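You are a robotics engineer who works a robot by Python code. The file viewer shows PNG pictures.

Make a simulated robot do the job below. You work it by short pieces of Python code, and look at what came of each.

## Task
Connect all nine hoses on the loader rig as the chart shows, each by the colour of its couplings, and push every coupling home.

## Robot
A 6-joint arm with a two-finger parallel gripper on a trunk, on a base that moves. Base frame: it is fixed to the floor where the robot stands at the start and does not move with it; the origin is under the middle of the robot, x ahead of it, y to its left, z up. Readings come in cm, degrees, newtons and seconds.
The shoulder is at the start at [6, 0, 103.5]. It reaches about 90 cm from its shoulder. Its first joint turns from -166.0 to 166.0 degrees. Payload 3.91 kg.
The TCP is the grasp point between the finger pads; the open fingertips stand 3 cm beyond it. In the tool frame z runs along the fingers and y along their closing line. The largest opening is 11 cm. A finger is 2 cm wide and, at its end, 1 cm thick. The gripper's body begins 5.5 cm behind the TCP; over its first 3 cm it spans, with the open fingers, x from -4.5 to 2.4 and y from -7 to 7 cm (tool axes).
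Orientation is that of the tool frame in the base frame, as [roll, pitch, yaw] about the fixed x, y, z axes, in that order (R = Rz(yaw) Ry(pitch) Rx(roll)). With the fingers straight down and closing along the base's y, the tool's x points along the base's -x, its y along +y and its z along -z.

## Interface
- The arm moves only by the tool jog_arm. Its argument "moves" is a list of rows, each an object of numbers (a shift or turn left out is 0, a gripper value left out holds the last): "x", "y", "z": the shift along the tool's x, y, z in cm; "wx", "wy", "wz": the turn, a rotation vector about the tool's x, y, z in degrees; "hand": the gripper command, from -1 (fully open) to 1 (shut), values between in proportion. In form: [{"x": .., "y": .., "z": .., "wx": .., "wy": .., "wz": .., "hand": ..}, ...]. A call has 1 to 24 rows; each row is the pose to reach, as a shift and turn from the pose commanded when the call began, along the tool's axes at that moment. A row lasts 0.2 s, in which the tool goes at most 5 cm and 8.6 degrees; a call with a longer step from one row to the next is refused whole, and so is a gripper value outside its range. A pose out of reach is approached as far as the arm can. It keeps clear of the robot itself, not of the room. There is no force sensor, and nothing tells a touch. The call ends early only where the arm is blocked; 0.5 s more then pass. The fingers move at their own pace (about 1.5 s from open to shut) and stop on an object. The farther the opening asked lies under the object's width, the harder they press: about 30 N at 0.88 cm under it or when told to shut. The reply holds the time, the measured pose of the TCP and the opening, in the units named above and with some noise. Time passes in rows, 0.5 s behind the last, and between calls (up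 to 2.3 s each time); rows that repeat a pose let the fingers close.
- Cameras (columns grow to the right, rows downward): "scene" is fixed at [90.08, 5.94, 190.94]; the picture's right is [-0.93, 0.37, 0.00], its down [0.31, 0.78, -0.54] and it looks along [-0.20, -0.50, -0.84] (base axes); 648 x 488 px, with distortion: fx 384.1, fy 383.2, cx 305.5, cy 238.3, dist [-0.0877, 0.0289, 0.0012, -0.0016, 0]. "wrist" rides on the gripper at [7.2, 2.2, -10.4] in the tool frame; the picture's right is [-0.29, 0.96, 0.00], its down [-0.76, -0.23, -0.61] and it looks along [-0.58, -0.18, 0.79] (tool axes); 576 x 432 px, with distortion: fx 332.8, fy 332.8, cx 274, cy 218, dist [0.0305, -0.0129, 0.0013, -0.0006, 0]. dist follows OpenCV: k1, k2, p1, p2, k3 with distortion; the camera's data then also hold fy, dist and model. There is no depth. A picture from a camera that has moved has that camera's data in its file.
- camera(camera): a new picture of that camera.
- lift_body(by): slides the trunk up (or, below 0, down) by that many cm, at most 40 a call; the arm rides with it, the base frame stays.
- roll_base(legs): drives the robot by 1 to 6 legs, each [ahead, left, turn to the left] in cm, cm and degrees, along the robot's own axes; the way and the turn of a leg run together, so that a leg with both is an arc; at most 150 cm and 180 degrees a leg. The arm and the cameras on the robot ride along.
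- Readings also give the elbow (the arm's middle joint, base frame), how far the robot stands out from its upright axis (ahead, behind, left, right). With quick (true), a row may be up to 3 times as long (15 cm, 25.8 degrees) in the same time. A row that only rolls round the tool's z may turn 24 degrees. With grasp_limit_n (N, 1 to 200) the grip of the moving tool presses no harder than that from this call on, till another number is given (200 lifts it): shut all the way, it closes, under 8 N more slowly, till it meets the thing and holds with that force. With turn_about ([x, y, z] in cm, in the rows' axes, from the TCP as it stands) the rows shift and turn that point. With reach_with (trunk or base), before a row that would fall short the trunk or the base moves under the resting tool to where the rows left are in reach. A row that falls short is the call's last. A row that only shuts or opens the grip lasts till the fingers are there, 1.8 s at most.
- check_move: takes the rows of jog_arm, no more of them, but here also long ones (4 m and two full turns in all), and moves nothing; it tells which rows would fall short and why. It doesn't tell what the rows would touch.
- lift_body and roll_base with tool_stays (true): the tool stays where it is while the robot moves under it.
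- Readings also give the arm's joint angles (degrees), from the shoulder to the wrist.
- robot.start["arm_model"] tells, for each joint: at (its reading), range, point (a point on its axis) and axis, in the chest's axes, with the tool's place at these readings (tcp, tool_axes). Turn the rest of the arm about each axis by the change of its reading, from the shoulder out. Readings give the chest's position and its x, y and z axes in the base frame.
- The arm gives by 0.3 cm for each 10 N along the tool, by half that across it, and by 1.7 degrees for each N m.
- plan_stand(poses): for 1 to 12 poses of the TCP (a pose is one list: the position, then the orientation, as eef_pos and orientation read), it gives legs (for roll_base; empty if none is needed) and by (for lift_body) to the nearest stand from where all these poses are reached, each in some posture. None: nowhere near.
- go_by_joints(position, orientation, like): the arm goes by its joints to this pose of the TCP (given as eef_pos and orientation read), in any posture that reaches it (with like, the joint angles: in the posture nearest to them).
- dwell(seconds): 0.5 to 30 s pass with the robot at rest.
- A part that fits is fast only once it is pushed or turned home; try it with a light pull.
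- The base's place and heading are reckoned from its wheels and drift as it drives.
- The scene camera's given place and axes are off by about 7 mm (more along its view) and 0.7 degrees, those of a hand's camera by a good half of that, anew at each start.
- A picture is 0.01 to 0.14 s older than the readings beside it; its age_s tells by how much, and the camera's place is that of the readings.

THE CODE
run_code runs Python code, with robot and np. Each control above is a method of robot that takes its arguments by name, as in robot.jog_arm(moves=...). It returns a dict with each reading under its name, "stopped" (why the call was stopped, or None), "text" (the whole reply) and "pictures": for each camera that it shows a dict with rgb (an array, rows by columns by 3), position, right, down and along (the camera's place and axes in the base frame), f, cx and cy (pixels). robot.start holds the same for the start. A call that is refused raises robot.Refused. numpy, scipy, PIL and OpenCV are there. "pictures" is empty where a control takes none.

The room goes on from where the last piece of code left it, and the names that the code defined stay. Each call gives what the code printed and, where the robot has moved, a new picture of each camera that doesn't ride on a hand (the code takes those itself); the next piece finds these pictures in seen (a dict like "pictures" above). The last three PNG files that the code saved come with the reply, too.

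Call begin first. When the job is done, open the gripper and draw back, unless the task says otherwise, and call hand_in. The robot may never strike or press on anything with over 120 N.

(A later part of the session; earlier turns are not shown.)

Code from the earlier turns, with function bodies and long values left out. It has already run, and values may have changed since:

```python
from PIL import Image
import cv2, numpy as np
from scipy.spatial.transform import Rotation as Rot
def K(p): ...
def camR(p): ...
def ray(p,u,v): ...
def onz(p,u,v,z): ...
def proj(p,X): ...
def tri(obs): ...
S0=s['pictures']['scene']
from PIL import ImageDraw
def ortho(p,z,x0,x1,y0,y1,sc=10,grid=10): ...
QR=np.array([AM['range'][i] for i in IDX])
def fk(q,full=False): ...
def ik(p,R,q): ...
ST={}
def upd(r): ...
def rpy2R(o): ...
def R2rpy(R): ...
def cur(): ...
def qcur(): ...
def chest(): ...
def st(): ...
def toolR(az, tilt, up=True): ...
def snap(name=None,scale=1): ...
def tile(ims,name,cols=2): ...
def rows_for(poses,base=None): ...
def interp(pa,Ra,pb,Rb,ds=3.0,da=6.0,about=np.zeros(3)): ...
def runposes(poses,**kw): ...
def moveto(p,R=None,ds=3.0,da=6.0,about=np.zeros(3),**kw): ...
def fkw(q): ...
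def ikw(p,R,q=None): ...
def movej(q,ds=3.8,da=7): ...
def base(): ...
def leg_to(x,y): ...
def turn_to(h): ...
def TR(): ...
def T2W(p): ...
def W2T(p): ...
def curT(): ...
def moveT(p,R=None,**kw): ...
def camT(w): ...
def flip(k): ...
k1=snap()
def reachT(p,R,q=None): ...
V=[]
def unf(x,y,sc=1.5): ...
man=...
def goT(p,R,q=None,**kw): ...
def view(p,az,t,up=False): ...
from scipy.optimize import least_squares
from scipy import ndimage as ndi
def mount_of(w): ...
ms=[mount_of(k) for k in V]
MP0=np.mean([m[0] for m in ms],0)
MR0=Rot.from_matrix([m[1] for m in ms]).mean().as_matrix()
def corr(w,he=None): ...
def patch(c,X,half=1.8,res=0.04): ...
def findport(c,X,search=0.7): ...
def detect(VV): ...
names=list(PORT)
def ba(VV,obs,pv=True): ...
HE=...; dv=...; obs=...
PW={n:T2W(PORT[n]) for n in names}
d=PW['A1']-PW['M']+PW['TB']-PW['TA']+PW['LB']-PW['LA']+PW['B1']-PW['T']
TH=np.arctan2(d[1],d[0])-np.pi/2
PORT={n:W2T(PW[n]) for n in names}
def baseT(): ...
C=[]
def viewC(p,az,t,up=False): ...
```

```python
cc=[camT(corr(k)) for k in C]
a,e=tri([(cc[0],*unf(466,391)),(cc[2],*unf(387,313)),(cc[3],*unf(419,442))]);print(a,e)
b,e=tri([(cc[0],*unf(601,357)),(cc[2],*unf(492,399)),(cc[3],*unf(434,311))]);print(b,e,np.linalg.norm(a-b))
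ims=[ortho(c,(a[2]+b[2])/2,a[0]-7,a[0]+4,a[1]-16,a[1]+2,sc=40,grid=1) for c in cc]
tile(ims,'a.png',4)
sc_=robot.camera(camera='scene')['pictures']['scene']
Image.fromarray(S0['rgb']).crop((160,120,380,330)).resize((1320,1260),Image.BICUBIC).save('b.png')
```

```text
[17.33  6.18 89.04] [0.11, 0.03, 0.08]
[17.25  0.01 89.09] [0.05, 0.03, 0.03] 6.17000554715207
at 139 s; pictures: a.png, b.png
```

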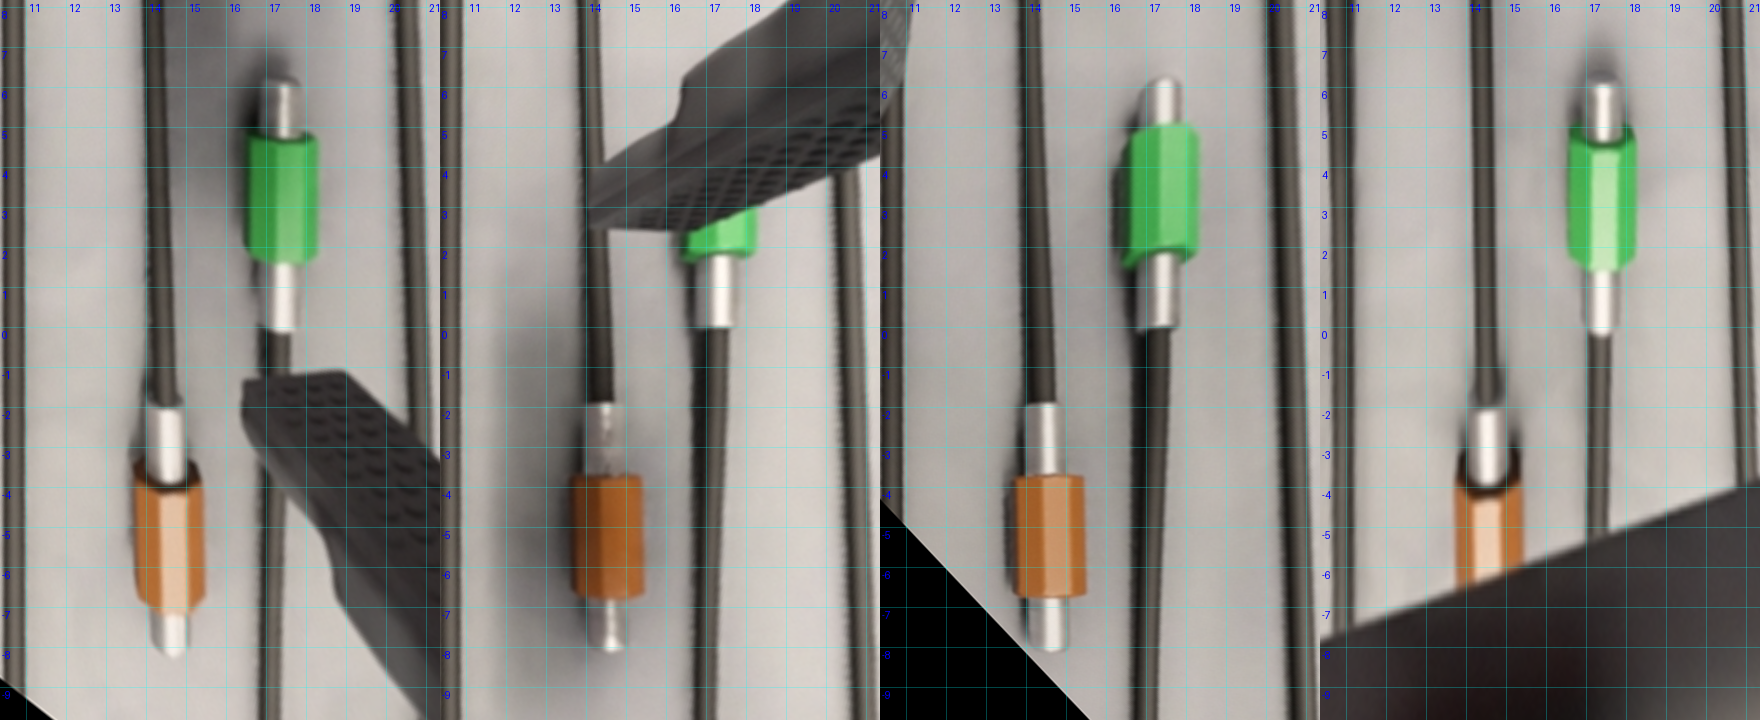

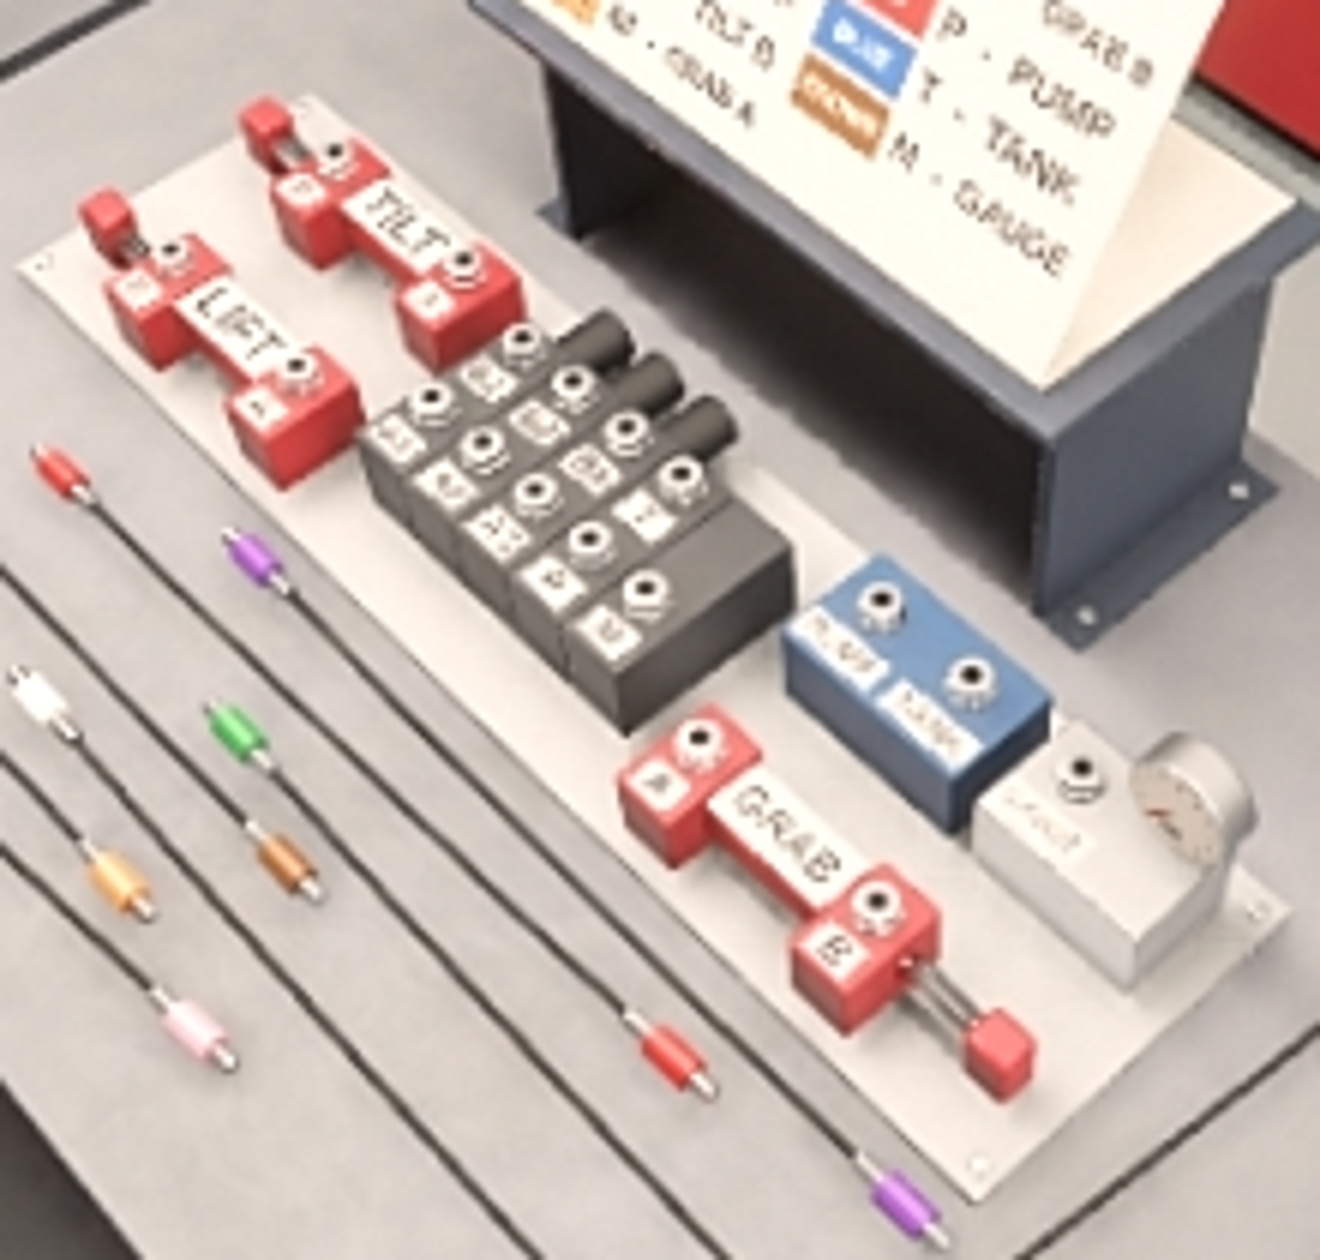

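```python
px=dict(TB=(335,151),TA=(463,262),LB=(171,250),LA=(296,365),B1=(522,338),B2=(573,383),B3=(626,427),T=(681,474),A1=(431,398),A2=(483,442),A3=(535,489),P=(589,538),M=(646,588),PUMP=(881,598),TANK=(972,675),GAUGE=(1081,767),GA=(698,737),GB=(877,901))
def unc(x,y): return 160+(x+.5)/6-.5,120+(y+.5)/6-.5
P3=[PORT[n] for n in px]+[np.array([17.3,3.3,89.05]),np.array([14.5,-5.2,89.05])]
P2=[unc(*px[n]) for n in px]+[unc(239,735),unc(288,868)]
c0=camT(S0)
def mk(x):
    o=dict(c0); o['position']=c0['position']+x[:3]; R=Rot.from_rotvec(np.radians(x[3:])).as_matrix()@camR(c0); o['right'],o['down'],o['along']=R.T; return o
r=least_squares(lambda x:(proj(mk(x),P3)-P2).ravel(),np.zeros(6)); print(r.x,np.abs(r.fun).max(),r.fun.std())
SC=mk(r.x); print(SC['position'])
def scene():
    o=dict(SC); o['rgb']=robot.camera(camera='scene')['pictures']['scene']['rgb']; return o
def top(c,z,x0=-5,x1=80,y0=-65,y1=60,sc=12,grid=5):
    # X up, Y to the left
    im=ortho(c,z,x0,x1,y0,y1,sc=sc,grid=0).rotate(90,expand=True); d=ImageDraw.Draw(im,'RGBA')
    for gx in np.arange(np.ceil(x0/grid)*grid,x1,grid):
        v=(x1-gx)*sc-0.5; d.line([(0,v),(im.size[0],v)],fill=(0,255,255,60)); d.text((2,v-11),'%g'%gx,fill=(0,0,255,255))
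    for gy in np.arange(np.ceil(y0/grid)*grid,y1,grid):
        u=(y1-gy)*sc; d.line([(u,0),(u,im.size[1])],fill=(0,255,255,60)); d.text((u+2,2),'%g'%gy,fill=(0,0,255,255))
    return im
o=dict(SC); o['rgb']=S0['rgb']; top(o,89.05).save('a.png')
ZT=88.25; ZC=89.05
# chart stand
k=camT(corr(k1))
def fl2(x,y): return unf(x,y,2)
print('shelf corner',tri([(k,*fl2(1032,724)),(SC,*unc(1045,440))]))
print('chart bottom right',tri([(k,*fl2(984,715)),(SC,*unc(1045,390))]))
print('chart top right',tri([(k,*fl2(800,360)),(SC,380,86)]))
print('chart top left',tri([(k,*fl2(305,471)),(SC,272,26)]))
```

```text
[-5.71 -2.92  1.92  1.03  0.09  3.12] 0.614840064461248 0.17031905450551568
[ -2.99 -70.33 192.86]
shelf corner (array([ 51.55, -22.93, 107.69]), [0.03, 0.03])
chart bottom right (array([ 53.52, -20.97, 108.1 ]), [0.02, 0.02])
chart top right (array([ 68.4 , -21.22, 134.4 ]), [0.06, 0.06])
chart top left (array([ 68.49,  20.93, 134.6 ]), [0.12, 0.12])
at 139 s; pictures: a.png
```

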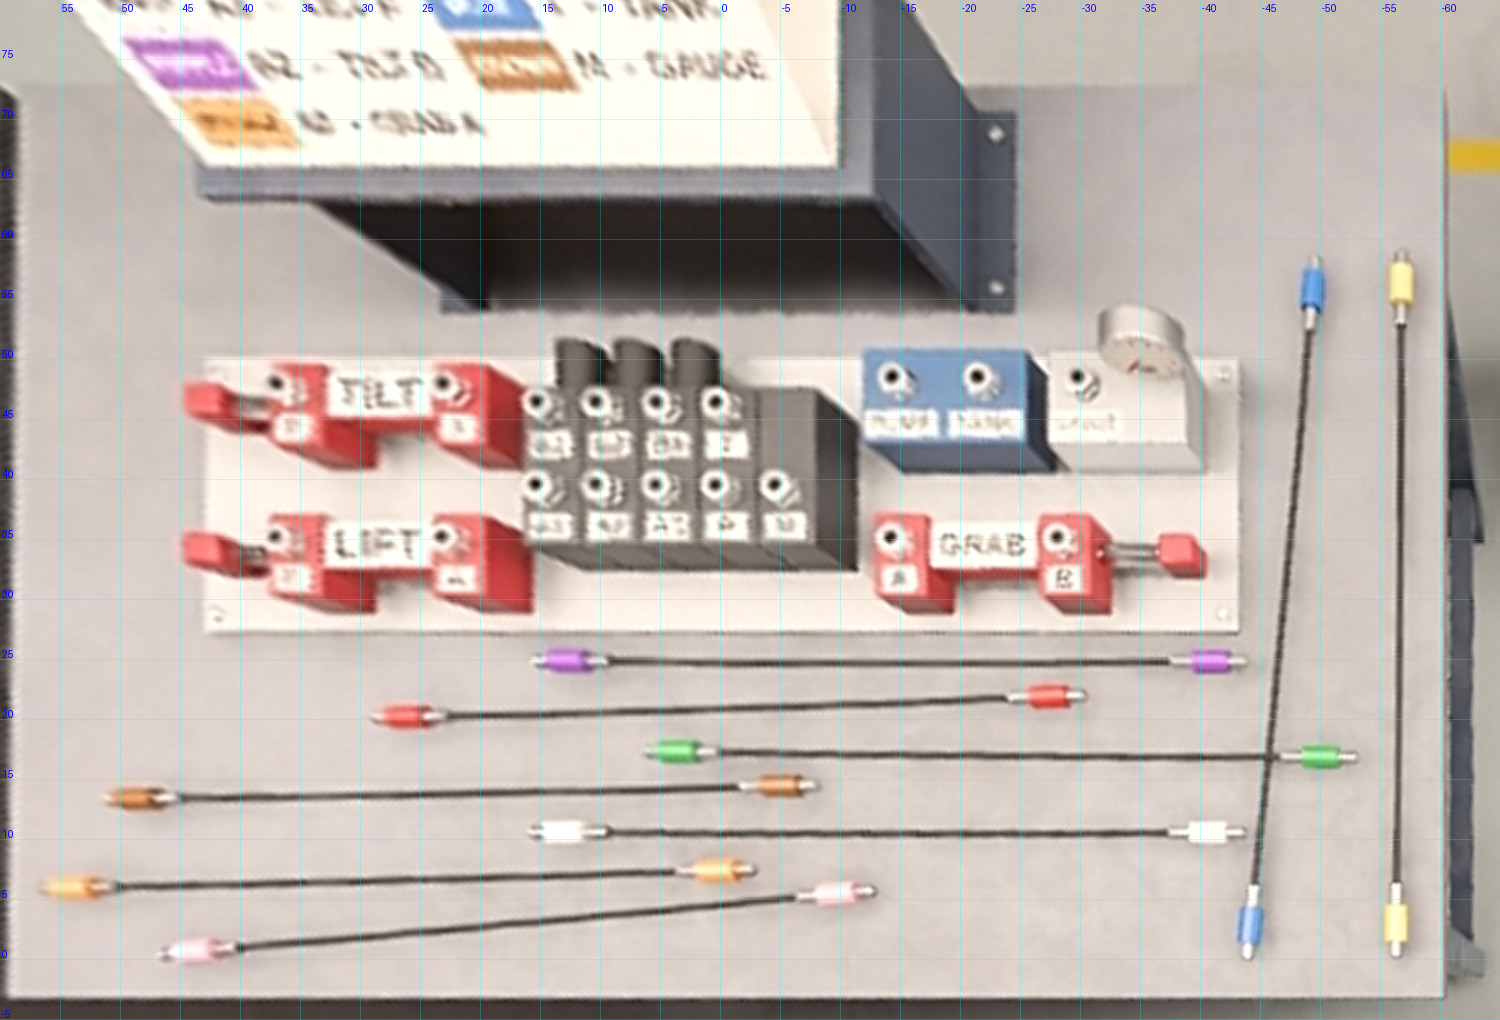

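```python
def grip(h,**kw):
    return upd(robot.jog_arm(moves=[{'hand':float(h)}],**kw))
def gap2h(g): return 1-2*g/11.0
def iks(p,R,n=40,seed=0):
    rg=np.random.default_rng(seed); out=[]
    cp,cR=chest(); pl=cR.T@(T2W(p)-cp); j1=-np.degrees(np.arctan2(pl[1],pl[0]-6))
    for i in range(n):
        q,ok=ikw(T2W(p),TR()@R,[j1,30,70,rg.uniform(-150,150),rg.uniform(-90,90),rg.uniform(-170,170)])
        q=(q+180)%360-180
        if ok and np.all(q>QR[:,0]+2) and np.all(q<QR[:,1]-2) and not any(np.abs(q-o).max()<2 for o in out): out.append(q)
    return out
moveT([12,0,115],toolR(0,0,False))
pc=np.array([14,-38,142.]); y=pc-SC['position']; y/=np.linalg.norm(y)
z=np.array([1,-0.3,0.]); z-=y*(z@y); z/=np.linalg.norm(z); Rs=np.array([np.cross(y,z),y,z]).T
Rs2=Rs@Rot.from_euler('z',180,degrees=True).as_matrix()
Rf=Rs2@Rot.from_euler('z',90,degrees=True).as_matrix(); Rf2=Rs@Rot.from_euler('z',90,degrees=True).as_matrix()
pt=pc+7*z
for R in (Rs,Rs2,Rf,Rf2): print(iks(pt,R,12))
print(qcur(),proj(SC,pt))
```

```text
[array([ 51.59,  16.72,  82.61, -67.47, -36.  ,  11.65]), array([  51.6 ,   16.71,   82.6 ,  112.54,   36.  , -168.36])]
[array([  51.58,   16.7 ,   82.62,  -67.46,  -35.98, -168.36]), array([ 51.58,  16.7 ,  82.62, 112.55,  35.99,  11.63])]
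[array([ 51.59,  16.7 ,  82.61, -67.47, -35.98, -78.34]), array([ 51.59,  16.7 ,  82.6 , 112.53,  35.99, 101.66])]
[array([ 51.58,  16.7 ,  82.63, -67.44, -35.99, 101.62]), array([ 51.59,  16.71,  82.62, 112.56,  36.  , -78.38])]
[-3.2 10.6 99.4  0.2 69.6  1. ] [[288.42 214.39]]
at 142 s; pictures: scene
```

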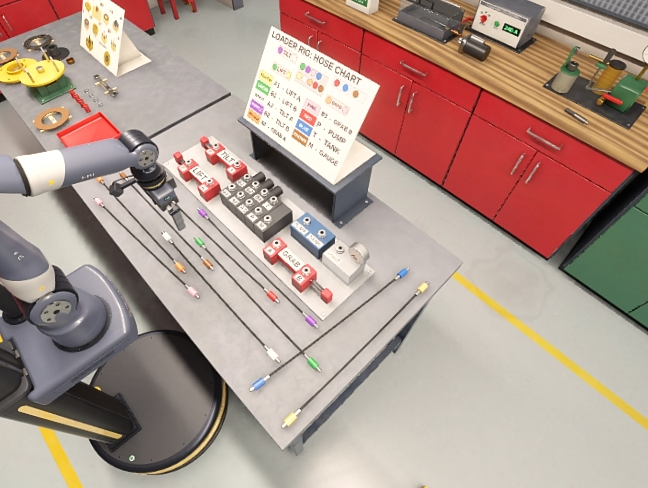

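```python
def plane_view(c,p,R,ax0,ax1,r0,r1,sc=25):
    a=np.arange(r0[0],r0[1],1/sc); b=np.arange(r1[0],r1[1],1/sc); A,B=np.meshgrid(a,b)
    P=p+A.ravel()[:,None]*R[:,ax0]+B.ravel()[:,None]*R[:,ax1]
    uv=proj(c,P).astype('f4')
    im=Image.fromarray(cv2.remap(c['rgb'],uv[:,0].reshape(A.shape),uv[:,1].reshape(A.shape),cv2.INTER_CUBIC)); d=ImageDraw.Draw(im,'RGBA')
    for g in range(r0[0],r0[1],2): d.line([((g-r0[0])*sc,0),((g-r0[0])*sc,im.size[1])],fill=(0,255,255,70)); d.text(((g-r0[0])*sc+2,2),str(g),fill=(255,255,0))
    for g in range(r1[0],r1[1],2): d.line([(0,(g-r1[0])*sc),(im.size[0],(g-r1[0])*sc)],fill=(0,255,255,70)); d.text((2,(g-r1[0])*sc+2),str(g),fill=(255,255,0))
    return im
grip(gap2h(3.0))
pt=pc+7*z+(SC['position']-pc)*0.2
q=[q for q in iks(pt,Rs,12) if abs(q[3])<100][0]; print(q)
movej(q); upd(robot.dwell(seconds=0.5)); p,R=curT(); i1=plane_view(scene(),p,R,0,2,(-12,14),(-28,6))
q[5]+=90; movej(q); upd(robot.dwell(seconds=0.5)); p,R=curT(); i2=plane_view(scene(),p,R,1,2,(-12,12),(-28,6))
q[5]-=180; movej(q); upd(robot.dwell(seconds=0.5)); p,R=curT(); i3=plane_view(scene(),p,R,1,2,(-12,12),(-28,6))
tile([i1,i2,i3],'a.png',3); st()
```

```text
[  60.2    21.08   59.65   87.43   41.48 -136.53]
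MOVE PROBLEM None 0.26922703490115696 26.571053623055345
time_s: 157.9
eef_pos: [85.39, -18.59, 152.92]
orientation: [-85.4, -2.3, 94.1]
finger_gap: 3.0
joint angles: [60.1, 21.1, 0.0, 59.1, 85.9, 41.3, -172.7]
elbow: [132.49, -37.17, 148.69]
out of reach, approached as far as the arm can: row 21 (row 21: joint 6 at its end (1 is at the shoulder); short by 0.2 cm and 7.0 degrees)
joints allow a turn about the tool's z of: [340.0, 0.0]
trunk travel left (down, up): [-57.5, 1.5]
robot x, y, heading: [146.38, -40.98, -157.0]
stands out: [50.6, 29.6, 29.6, 50.5]
chest position: [146.48, -41.16, 113.44]
chest axes: [[-0.9203, -0.3911, -0.0002], [0.3911, -0.9203, 0.0004], [-0.0004, 0.0002, 1.0]]
Traceback (most recent call last):
  File "code23", line 15, in <module>
    q[5]-=180; movej(q); upd(robot.dwell(seconds=0.5)); p,R=curT(); i3=plane_view(scene(),p,R,1,2,(-12,12),(-28,6))
               ~~~~~^^^
  File "code6", line 41, in movej
    return runposes(ps[1:])
  File "code6", line 25, in runposes
    print('MOVE PROBLEM',r['stopped'],e,ea); print(r['text']); raise RuntimeError('move')
                                                               ^^^^^^^^^^^^^^^^^^^^^^^^^^
RuntimeError: move
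at 158 s; pictures: scene
```

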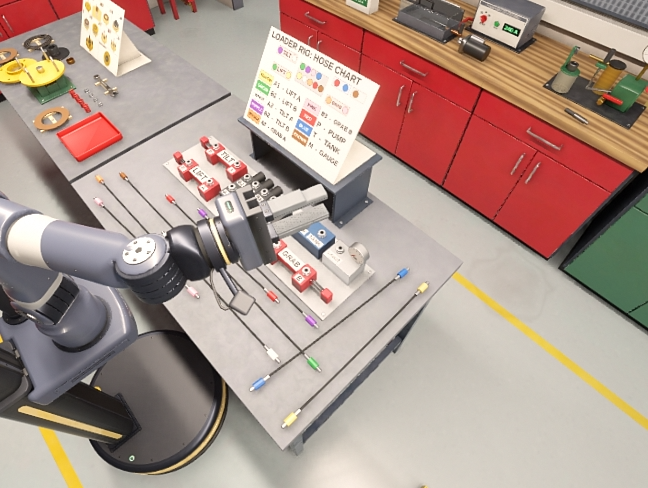

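```python
q[5]=133; movej(q); upd(robot.dwell(seconds=0.5)); p,R=curT(); i3=plane_view(scene(),p,R,1,2,(-12,12),(-28,6))
tile([i1,i2,i3],'a.png',3); st()
q[5]=0; movej(q)
```

```text
t 169.6 pos [85.58, -18.53, 152.69] rpy [-81.5, -54.9, 87.5] gap 3.0 q [ 60.3  21.   59.6  86.8  41.7 133.4] stop None
at 174 s; pictures: scene, a.png
```

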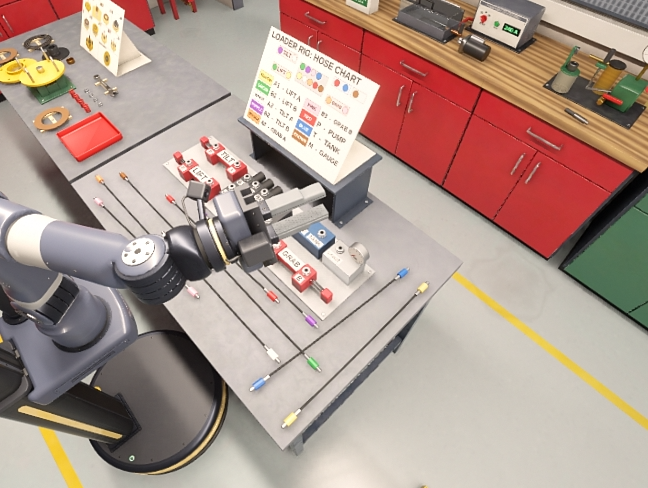

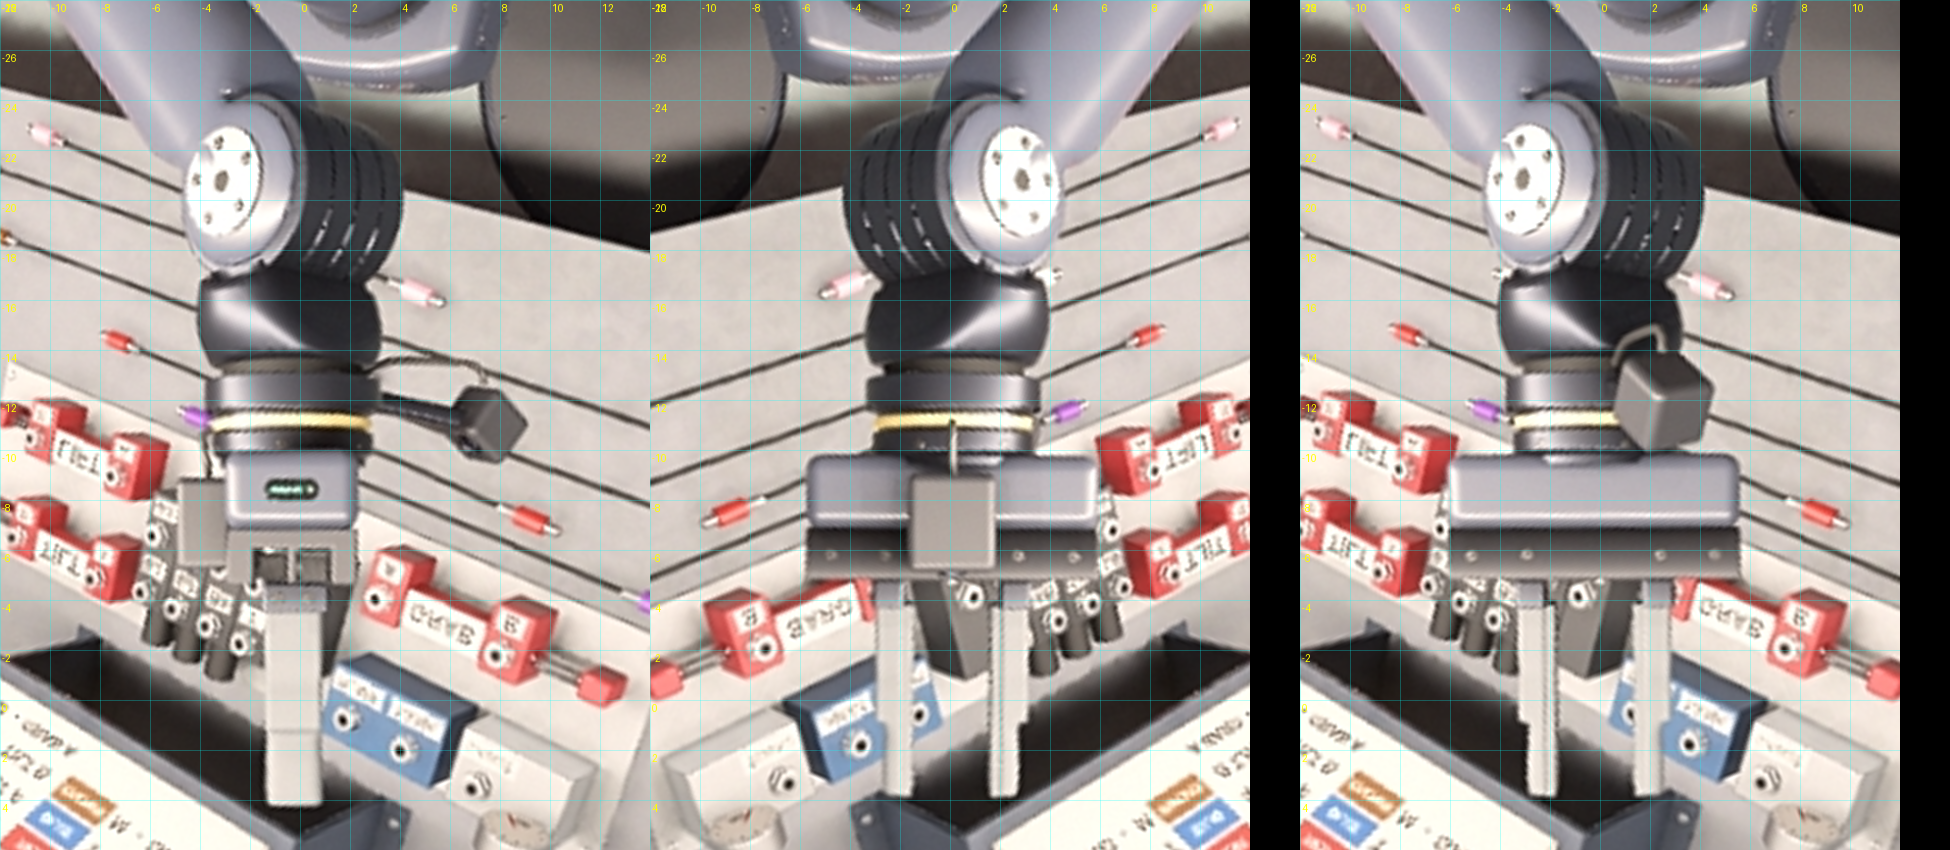

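```python
def boxpts(x,y,z,step=0.7):
    g=[np.linspace(a,b,max(2,int(np.ceil((b-a)/step))+1)) for a,b in (x,y,z)]
    P=np.array(np.meshgrid(*g)).reshape(3,-1).T
    on=np.zeros(len(P),bool)
    for i,(a,b) in enumerate((x,y,z)): on|=np.isclose(P[:,i],a)|np.isclose(P[:,i],b)
    return P[on]
def handparts(gap):
    g=gap/2
    return dict(fing=np.vstack([boxpts((-1,1),(g,g+1),(0.3,3),.5),boxpts((-1,1),(-g-1,-g),(0.3,3),.5),boxpts((-1.1,1.1),(g,g+1.5),(-5.5,0.3)),boxpts((-1.1,1.1),(-g-1.5,-g),(-5.5,0.3))]),
      body=np.vstack([boxpts((-2.4,2.4),(-5.6,5.6),(-10.5,-5.5)),boxpts((-4.5,-2.4),(-1.7,1.7),(-9.6,-5.8))]),
      cam=boxpts((6.1,9.6),(0.6,4.2),(-13.2,-9.7)),
      wrist=boxpts((-3.8,3.8),(-3.8,3.8),(-24.5,-10.5),1.3))
OBS={'table':((-3,73),(-60.5,200),(80,ZT)),'plate':((27.3,50.2),(-43,43),(88,88.95)),'valve':((32.4,45.7),(-11.6,11.6),(88,95.3)),'sol':((45.7,51),(-2,11.5),(88,94)),
 'pump':((40.4,48.6),(-28.2,-15),(88,95.3)),'gblock':((40.4,48.6),(-40.6,-29.4),(88,95.3)),'dial':((45,48.8),(-40.8,-34.3),(95,102.5)),
 'shelf':((51.4,73),(-23.2,23.2),(105.5,108)),'shelfR':((53.5,71),(-24.5,-20),(88,107)),'shelfL':((53.5,71),(20,24.5),(88,107))}
for i in range(9): OBS['chart%d'%i]=((53.3+i*1.66,73),(-21.3,21.3),(108+3*i,111+3*i))
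for n,(X,sg) in dict(LIFT=(32.9,1),TILT=(44.9,1),GRAB=(32.9,-1)).items():
    OBS[n]=((X-4,X+2.3),tuple(sorted((sg*15.4,sg*32.6))),(88,94.1)); OBS[n+'rod']=((X-2,X+2),tuple(sorted((sg*32.6,sg*40.3))),(88,93.3))
for n in names: X=PORT[n]; OBS['s'+n]=((X[0]-1.15,X[0]+1.15),(X[1]-1.15,X[1]+1.15),(94,X[2]))
PLUG={}
def clearance(p,R,gap=3.0,skip=(),parts=None):
    O=dict(OBS)
    for n in PLUG: X=PORT[n]; O['c'+n]=((X[0]-.85,X[0]+.85),(X[1]-.85,X[1]+.85),(X[2],X[2]+3.1)); O['f'+n]=((X[0]-.45,X[0]+.45),(X[1]-.45,X[1]+.45),(X[2],X[2]+5.2))
    ks=[k for k in O if k not in skip]; B=np.array([O[k] for k in ks],float); out={}
    for nm,P in (parts or handparts(gap)).items():
        W=p+P@R.T; lo,hi=W.min(0),W.max(0)
        near=np.where(np.linalg.norm(np.maximum(0,np.maximum(B[:,:,0]-hi,lo-B[:,:,1])),axis=1)<5)[0]
        best=(5,'')
        for j in near:
            d=np.maximum(B[j,:,0]-W,W-B[j,:,1]); dd=np.where(d.max(1)>0,np.linalg.norm(np.maximum(d,0),axis=1),d.max(1)).min()
            if dd<best[0]: best=(round(float(dd),2),ks[j])
        out[nm]=best
    return out
def OR(psi,phi): return toolR(psi,phi,True)
def psiphi(R=None):
    R=curT()[1] if R is None else R
    h=np.cross(R[:,1]*-1,[0,0,1.]); psi=np.degrees(np.arctan2(h[1],h[0]))%360
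    return psi,np.degrees(np.arctan2(R[:,2]@h,-R[2,2]))
print(psiphi(OR(200,-30)),psiphi(OR(90,40)))
def path(wps,ds=2.5,da=6.0,about=np.zeros(3),start=None):
    p,R=curT() if start is None else start; ps,ph=psiphi(R); a=p+R@about; out=[]
    for w_ in wps:
        b=np.array(w_[0],float); ps2=ps if w_[1] is None else w_[1]; ph2=ph if w_[2] is None else w_[2]
        ang=np.hypot(ps2-ps,ph2-ph)
        n=int(max(1,np.ceil((np.linalg.norm(b-a)+np.radians(ang)*np.linalg.norm(about))/ds),np.ceil(ang/da)))
        for i in range(1,n+1):
            t=i/n; R=OR(ps+(ps2-ps)*t,ph+(ph2-ph)*t); out.append((a+(b-a)*t-R@about,R))
        a,ps,ph=b,ps2,ph2
    return out
def check(poses,gap=None,skip=(),q=None,verbose=True):
    q=qcur() if q is None else q; parts=handparts(ST['finger_gap'] if gap is None else gap); worst={}; ok=True; mj=0
    for i,(p,R) in enumerate(poses):
        q2,o=reachT(p,R,q); mj=max(mj,np.abs(q2-q).max()); q=q2
        if not o and ok: print('IK problem at',i,len(poses),p,q); ok=False
        for k,v in clearance(p,R,skip=skip,parts=parts).items():
            if k not in worst or v[0]<worst[k][0]: worst[k]=v
    if verbose: print('clear',{k:v for k,v in worst.items() if v[0]<2},'maxdq %.0f'%mj,'qend',q.round(0))
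    return ok and mj<35,min(v[0] for v in worst.values())
def go(wps,ds=2.5,da=6.0,about=np.zeros(3),minc=0.5,skip=(),verbose=False,**kw):
    poses=path(wps,ds,da,about); ok,c=check(poses,skip=skip,verbose=verbose)
    if not ok or c<minc:
        check(poses,skip=skip); raise RuntimeError('path refused')
    return runposes([(T2W(p),TR()@R) for p,R in poses],**kw)
movej(reachT([15,-25,118],OR(180,0),[30,20,80,0,80,-30])[0]); st()
upd(robot.dwell(seconds=1))
A=[];B=[]
for i in range(8):
    upd(robot.dwell(seconds=0.5)); A.append(np.r_[cur()[0],np.degrees(Rot.from_matrix(curT()[1].T@OR(180,0)).as_rotvec())])
print(np.array(A))
print(np.array([np.r_[k['position'],k['along']*57] for k in [snap() for i in range(5)]]))
```

```text
(np.float64(199.99999999999997), np.float64(-29.999999999999996)) (np.float64(90.0), np.float64(39.99999999999999))
t 178.8 pos [96.53, -37.86, 118.16] rpy [-179.9, 0.0, 24.8] gap 3.0 q [ 30.4  24.4  76.5   0.   79.  -32.2] stop None
[[ 96.5  -37.86 118.19  -0.     0.1   -0.17]
 [ 96.5  -37.86 118.19  -0.     0.1   -0.17]
 [ 96.5  -37.86 118.19  -0.     0.1   -0.17]
 [ 96.5  -37.86 118.19  -0.     0.1   -0.17]
 [ 96.5  -37.86 118.19  -0.     0.1   -0.17]
 [ 96.5  -37.86 118.19  -0.     0.1   -0.17]
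 [ 96.5  -37.86 118.19  -0.     0.1   -0.17]
 [ 96.5  -37.86 118.19  -0.     0.1   -0.17]]
[[104.07 -36.8  128.54 -34.41  -4.78 -45.19]
 [104.07 -36.8  128.54 -34.41  -4.78 -45.19]
 [104.07 -36.8  128.54 -34.41  -4.78 -45.19]
 [104.07 -36.8  128.54 -34.41  -4.78 -45.19]
 [104.07 -36.8  128.54 -34.41  -4.78 -45.19]]
at 184 s; pictures: scene
```

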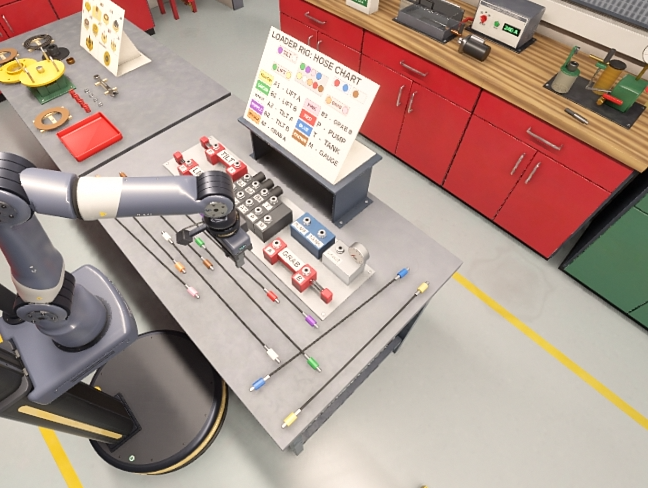

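```python
from scipy.optimize import minimize
def camTool(w):
    o=dict(w); o['position']=MP0+HE[:3]; R=MR0@Rot.from_rotvec(np.radians(HE[3:])).as_matrix(); o['right'],o['down'],o['along']=R.T; return o
def fproj(c,P,R=None):
    Xc=(P-c['position'])@(camR(c) if R is None else R)
    x=Xc[:,0]/Xc[:,2];y=Xc[:,1]/Xc[:,2];r2=x*x+y*y;k1,k2,p1,p2,k3=c['dist'];f=1+k1*r2+k2*r2*r2
    return np.stack([c['f']*(x*f+2*p1*x*y+p2*(r2+2*x*x))+c['cx'],c['fy']*(y*f+p1*(r2+2*y*y)+2*p2*x*y)+c['cy']],1)
def sil(c,ctr,a,metal=True):
    # silhouette points (3D) with outward 3D normals and weights
    o=c['position']; v=o-ctr; s0=v@a; e1=v-s0*a; D=np.linalg.norm(e1); e1=e1/D; e2=np.cross(a,e1)
    P=[];N=[];Wt=[]
    def side(r,s1,s2,n,wt):
        cs=min(r/D,0.99); sn=np.sqrt(1-cs*cs)
        for sg in(1,-1):
            nn=cs*e1+sg*sn*e2
            for t in np.linspace(s1,s2,n): P.append(ctr+a*t+r*nn);N.append(nn);Wt.append(wt)
    def cap(r,sv,sg,angs,wt,far):
        for an in angs:
            nn=np.cos(an)*e1*(-1 if far else 1)+np.sin(an)*e2
            P.append(ctr+a*sv+r*nn);N.append(a*sg);Wt.append(wt)
    side(0.83,-1.3,1.3,12,1)
    for sg in(1,-1):
        vis=(s0*sg>1.5)
        angs=np.radians([-65,-55,-45,45,55,65]) if vis else np.radians(np.linspace(-60,60,9))
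        cap(0.82,1.5*sg,sg,angs,1,vis)
    if metal:
        ext=abs(s0)/D*0.85
        side(0.45,1.7+(ext if s0<0 else 0)*.6,2.65,5,0.5); side(0.45,-3.2,-1.7-(ext if s0>0 else 0)*.6,6,0.5)
        cap(0.45,-3.3,-1,np.radians([-25,0,25]),0.7,False)
    return np.array(P),np.array(N),np.array(Wt)
def hidden(c,P,gap):
    # points hidden by the fingers or the hand body; c in the same frame as P, with tcp and R
    if 'tcp' not in c: return np.zeros(len(P),bool)
    o=c['R'].T@(c['position']-c['tcp']); Q=(P-c['tcp'])@c['R']; d=Q-o; h=np.zeros(len(P),bool); g=gap/2; m=0.1
    for lo,hi in [((-1-m,g-m*.3,0.3),(1+m,g+1+m,3+m)),((-1-m,-g-1-m,0.3),(1+m,-g+m*.3,3+m)),((-1.1-m,g-m*.3,-6),(1.1+m,g+1.5+m,0.4)),((-1.1-m,-g-1.5-m,-6),(1.1+m,-g+m*.3,0.4)),((-3,-6,-9),(2.45,6,-5.4))]:
        t1=(np.array(lo)-o)/d;t2=(np.array(hi)-o)/d; tn=np.minimum(t1,t2).max(1);tf=np.maximum(t1,t2).min(1)
        h|=(tn<tf)&(tn<1.0)
    return h
def prep(c,sig):
    lab=cv2.cvtColor(c['rgb'].astype('f4')/255,cv2.COLOR_RGB2Lab); return cv2.GaussianBlur(lab,(0,0),sig)
def escore(c,img,R,ctr,a,dl,keep,metal=True):
    P,N,Wt=sil(c,ctr,a,metal); uv=fproj(c,P,R); n=fproj(c,P+0.05*N,R)-uv; n/=np.linalg.norm(n,axis=1)[:,None]+1e-9
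    q=np.vstack([uv+dl*n,uv-dl*n]); val=np.stack([ndi.map_coordinates(img[:,:,k],[q[:,1],q[:,0]],order=1,mode='nearest') for k in range(3)],1)
    d=np.linalg.norm(val[:len(P)]-val[len(P):],axis=1)
    return np.sum((Wt*np.sqrt(d+1))[keep])/np.sum(Wt[keep])
def adir(az,el): az,el=np.radians([az,el]); return np.array([np.cos(el)*np.cos(az),np.cos(el)*np.sin(az),np.sin(el)])
def fitc(cs,par,x0,steps,metal=True,starts=1,spread=None,seed=0):
    # par(x)->(ctr,a)
    x=np.array(x0,float); steps=np.array(steps,float); Rs=[camR(c) for c in cs]; rg=np.random.default_rng(seed)
    for stage,(sig,dl,k) in enumerate([(2.5,3.5,1.0),(1.0,1.5,0.3)]):
        ims=[prep(c,sig) for c in cs]
        keeps=[~hidden(c,sil(c,*par(x),metal)[0],c.get('gap',3)) for c in cs]
        f=lambda y:-sum(escore(c,im,R,*par(y),dl,kp,metal) for c,im,R,kp in zip(cs,ims,Rs,keeps))/len(cs)
        x0s=[x]
        if stage==0 and starts>1:
            cand=[x+steps*rg.uniform(-1,1,len(x))*(spread or 4) for i in range(starts*25)]; fv=[f(y) for y in cand]; x0s+=[cand[i] for i in np.argsort(fv)[:3]]
        rs=[minimize(f,y,method='Nelder-Mead',options=dict(initial_simplex=np.vstack([y,y+np.diag(steps*k)]),xatol=0.004,fatol=1e-3,maxfev=400)) for y in x0s]
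        r=min(rs,key=lambda r:r.fun); x=r.x
    return x,-r.fun
def overlay(c,items=(),marks=(),ctr=None,half=(110,85),sc=3,flipit=False):
    if ctr is None: ctr=fproj(c,np.array([items[0][0]]))[0]
    x0,y0=int(ctr[0]-half[0]),int(ctr[1]-half[1])
    im=Image.fromarray(c['rgb']).crop((x0,y0,x0+2*half[0],y0+2*half[1])).resize((2*half[0]*sc,2*half[1]*sc),Image.BICUBIC); d=ImageDraw.Draw(im)
    def dot(uv,col,r=1.2):
        x=(uv[0]-x0+.5)*sc-.5;y=(uv[1]-y0+.5)*sc-.5; d.ellipse([x-r,y-r,x+r,y+r],fill=col)
    for ct,a in items:
        P=sil(c,ct,a)[0]; h=hidden(c,P,c.get('gap',3))
        for uv,hh in zip(fproj(c,P),h): dot(uv,(255,0,0) if hh else (0,255,255))
        dot(fproj(c,np.array([ct+2.9*a]))[0],(255,255,0),2)
    for P in marks:
        for uv in fproj(c,np.atleast_2d(P)): dot(uv,(0,255,0))
    return im.rotate(180) if flipit else im
def look():
    w=snap(); w['gap']=ST['finger_gap']; return w
def wT(w): return camT(corr(w))
def wH(w):
    c=camTool(w); c['tcp']=np.zeros(3); c['R']=np.eye(3); return c
def pickpose(ctr,az,th,back=0.5,clr=0.18,zt=None):
    t=np.radians(th); z=(ctr[2]-0.8)+clr+3*np.cos(t)+abs(np.sin(t))
    h=z-ctr[2]; cross=h*np.tan(t); chord=(cross+ (cross-min(2,(0.8-clr)/np.sin(t)/np.cos(t)*1.0)))/2
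    # chord of the pad on the axis line
    lo=(h*np.sin(t)-1)/np.cos(t); hi=min((3-h*np.cos(t))/np.sin(t),(h*np.sin(t)+1)/np.cos(t))
    s=(lo+hi)/2+back
    p=np.array(ctr,float)-adir(az,0)*s; p[2]=z
    return p,h,s,(lo,hi)
print(pickpose([24.8,-40.7,ZC],270,40))
p,h,s_,_=pickpose([24.8,-40.7,ZC],270,40)
go([(p+[0,0,12],270,40),(p+[0,0,4],None,None)],verbose=True); upd(robot.dwell(seconds=0.5))
w=look(); c=wT(w)
x,sc=fitc([c],lambda x:(np.array([x[0],x[1],ZC]),adir(x[2],0)),[24.8,-40.7,270],[.2,.2,2],starts=4); print(x,sc)
overlay(c,[(np.array([x[0],x[1],ZC]),adir(x[2],0))],half=(140,110)).save('a.png')
```

```text
(array([ 24.8 , -38.93,  91.37]), np.float64(2.320920939043475), np.float64(1.7716411139798878), (np.float64(0.6420766146107274), np.float64(1.9012056133490483)))
clear {} maxdq 5 qend [ 26.  59.  71. -55.  44. -78.]
[ 25.01 -40.83 272.13] 5.387124998555759
at 190 s; pictures: scene, a.png
```

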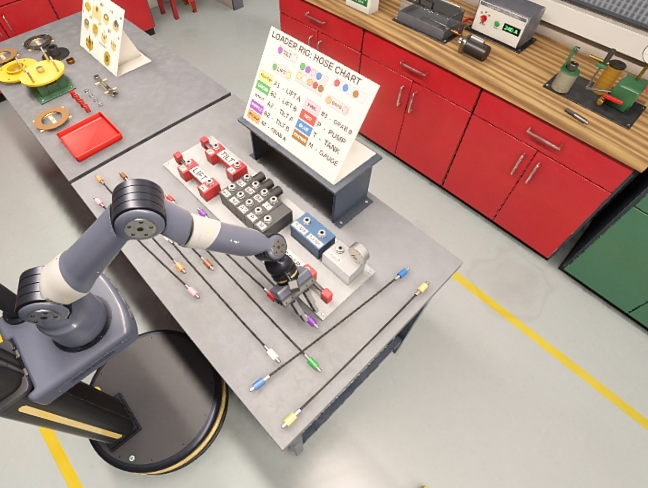

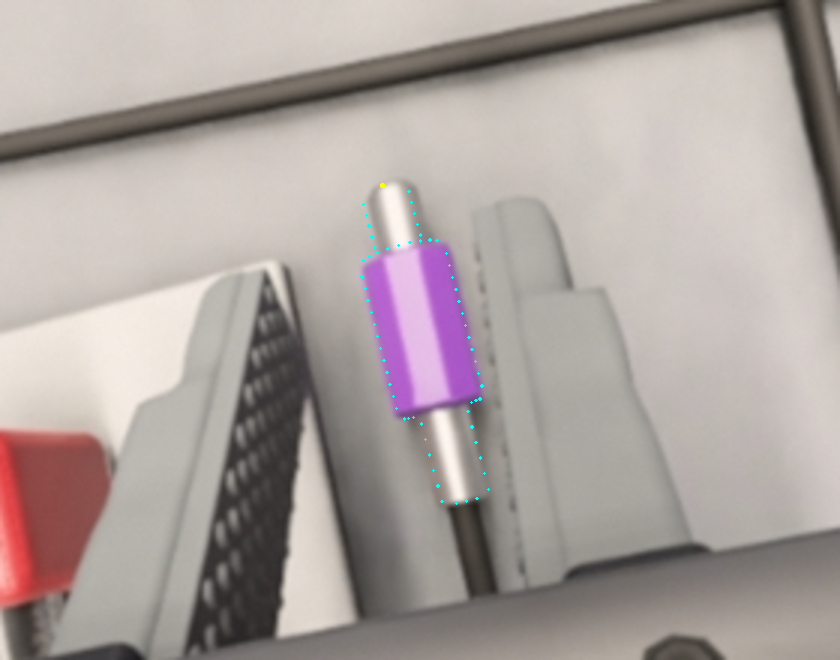

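```python
x,sc=fitc([c],lambda x:(np.array([x[0],x[1],ZC]),adir(x[2],0)),[24.8,-40.7,270],[.2,.2,2],starts=4,metal=False); print(x,sc)
i1=overlay(c,[(np.array([x[0],x[1],ZC]),adir(x[2],0))],half=(100,90))
def settle(p,R,n=2,tol=0.06,tola=0.25):
    for i in range(n):
        pp,RR=curT(); e=np.linalg.norm(pp-p); ea=np.degrees(Rot.from_matrix(RR.T@R).magnitude())
        if e<tol and ea<tola: break
        moveT(p,R); upd(robot.dwell(seconds=0.5))
    pp,RR=curT(); return pp-p,np.degrees(Rot.from_matrix(R.T@RR).as_rotvec())
ctr=np.array([x[0],x[1],ZC]); az=x[2]
p,h,s_,_=pickpose(ctr,az,40)
go([(p+[0,0,1.2],az,40)],ds=1.5,verbose=True); upd(robot.dwell(seconds=0.5)); print(settle(p+[0,0,1.2],OR(az,40)))
w2=look(); c2=wT(w2)
x2,sc=fitc([c2],lambda x:(np.array([x[0],x[1],ZC]),adir(x[2],0)),x,[.1,.1,1],metal=False); print(x2,sc)
tile([i1,overlay(c2,[(np.array([x2[0],x2[1],ZC]),adir(x2[2],0))],half=(100,90))],'a.png')
```

```text
[ 25.02 -40.82 269.6 ] 6.171904135973025
clear {'fing': (0.68, 'plate'), 'body': (1.59, 'GRAB')} maxdq 2 qend [ 26.  62.  70. -57.  43. -75.]
(array([ 0.  ,  0.01, -0.12]), array([ 0.09, -0.2 ,  0.13]))
[ 24.95 -40.78 269.79] 5.9579111490494165
at 193 s; pictures: scene, a.png
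```

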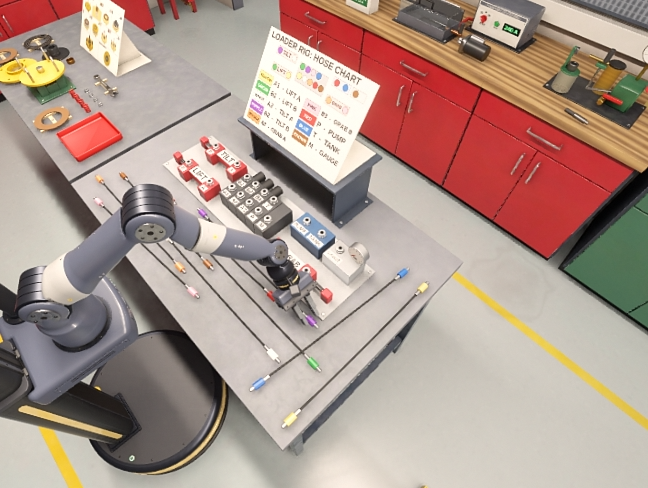

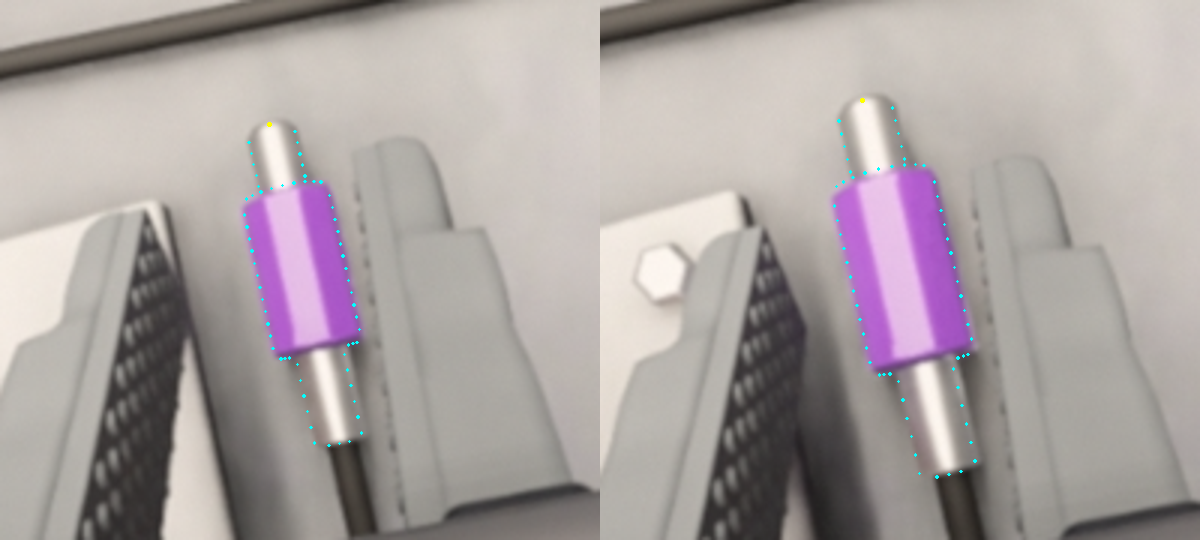

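```python
grip(gap2h(2.25))
ctr=np.array([x2[0],x2[1],ZC]); az=x2[2]
p,h,s_,_=pickpose(ctr,az,40,clr=0.16)
go([(p,az,40)],ds=0.4,minc=-0.1,verbose=True); upd(robot.dwell(seconds=0.5)); print(settle(p,OR(az,40)))
w3=look()
grip(1); upd(robot.dwell(seconds=0.5)); st()
pg,Rg=curT()
H0=(Rg.T@(ctr-pg),Rg.T@adir(az,0)); print(H0)
w4=look()
go([(p+[0,0,4],az,40)],ds=1,minc=-0.3); upd(robot.dwell(seconds=0.5)); st()
w5=look()
tile([overlay(wH(k),[H0],half=(90,90)) for k in (w3,w4,w5)],'a.png',3)
```

```text
clear {'fing': (0.16, 'table'), 'body': (0.76, 'GRAB')} maxdq 1 qend [ 26.  64.  70. -58.  42. -74.]
(array([-0.02,  0.13,  0.08]), array([ 0.02, -0.1 , -0.03]))
t 198.1 pos [81.96, -29.3, 91.4] rpy [-179.7, -40.2, 114.4] gap 1.56 q [ 25.5  63.2  70.6 -59.   41.9 -72.8] stop None
(array([-0.05, -0.05,  3.04]), array([ 0.76, -0.  ,  0.65]))
t 199.8 pos [81.83, -29.03, 95.42] rpy [179.8, -39.8, 114.8] gap 1.56 q [ 25.9  58.8  70.6 -54.5  44.3 -79. ] stop None
at 200 s; pictures: scene, a.png
```

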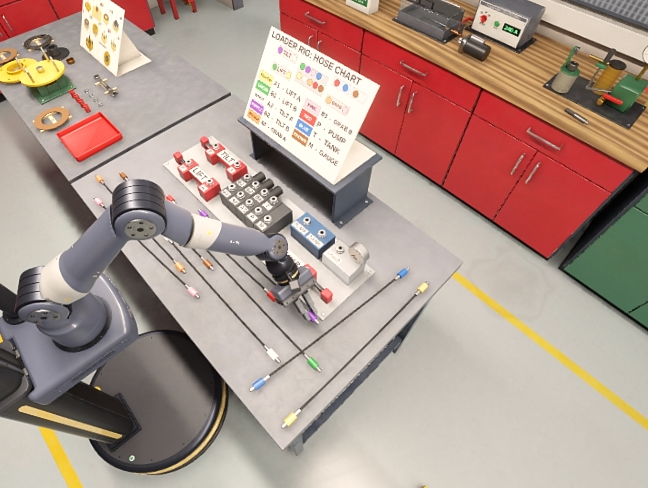

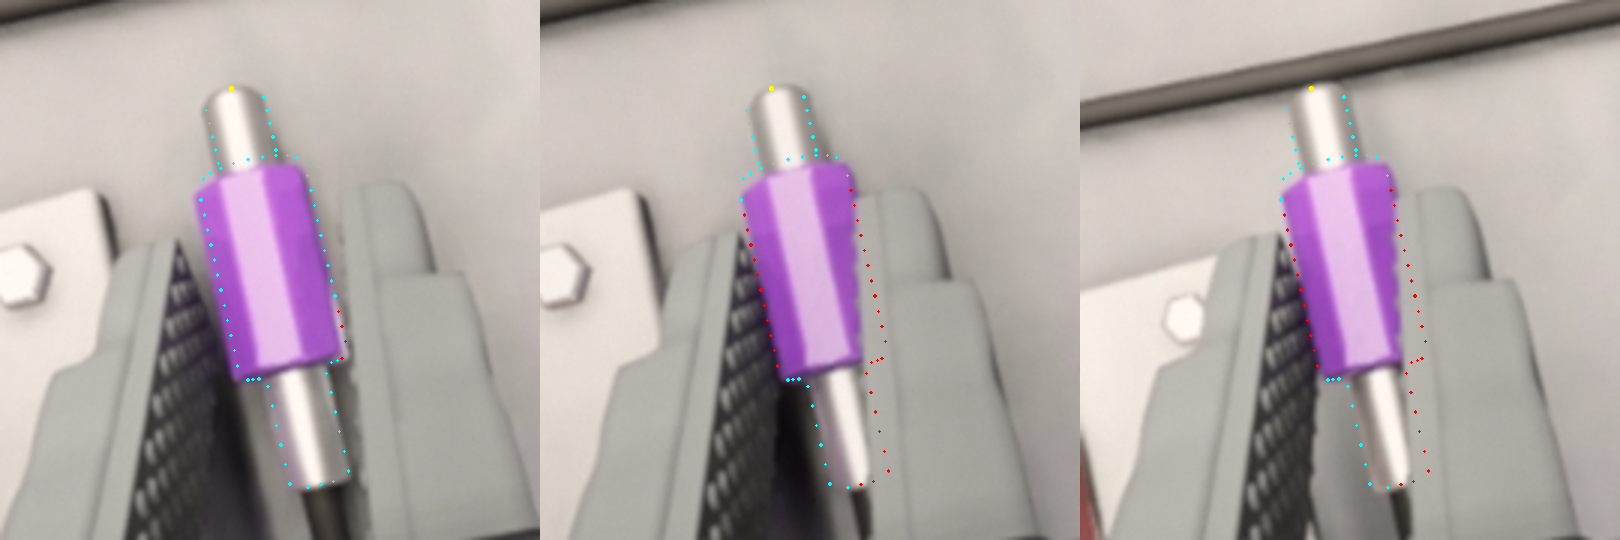

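```python
HC=np.array([H0[0][0],0,H0[0][2]]); HA=np.array([H0[1][0],0,H0[1][2]]); HA/=np.linalg.norm(HA)
go([([23,-32,105],270,10),([23,-20,108],270,-50)],about=HC,verbose=True); upd(robot.dwell(seconds=1)); st()
def sview(name='s.png',box=(130,110,440,400),sc=3):
    c=scene(); im=Image.fromarray(c['rgb']).crop(box).resize(((box[2]-box[0])*sc,(box[3]-box[1])*sc),Image.BICUBIC)
    if name: im.save(name)
    return im
w=look(); tile([sview(None),overlay(wH(w),[(HC,HA)],ctr=(288,150),half=(200,150),sc=2,flipit=True)],'a.png')
```

```text
clear {} maxdq 8 qend [  37.   54.   55.   38.  104. -131.]
t 205.1 pos [90.65, -43.5, 109.75] rpy [179.8, 49.8, 115.0] gap 1.56 q [  37.2   54.7   54.6   37.6  104.1 -131.1] stop None
at 205 s; pictures: scene, a.png
```

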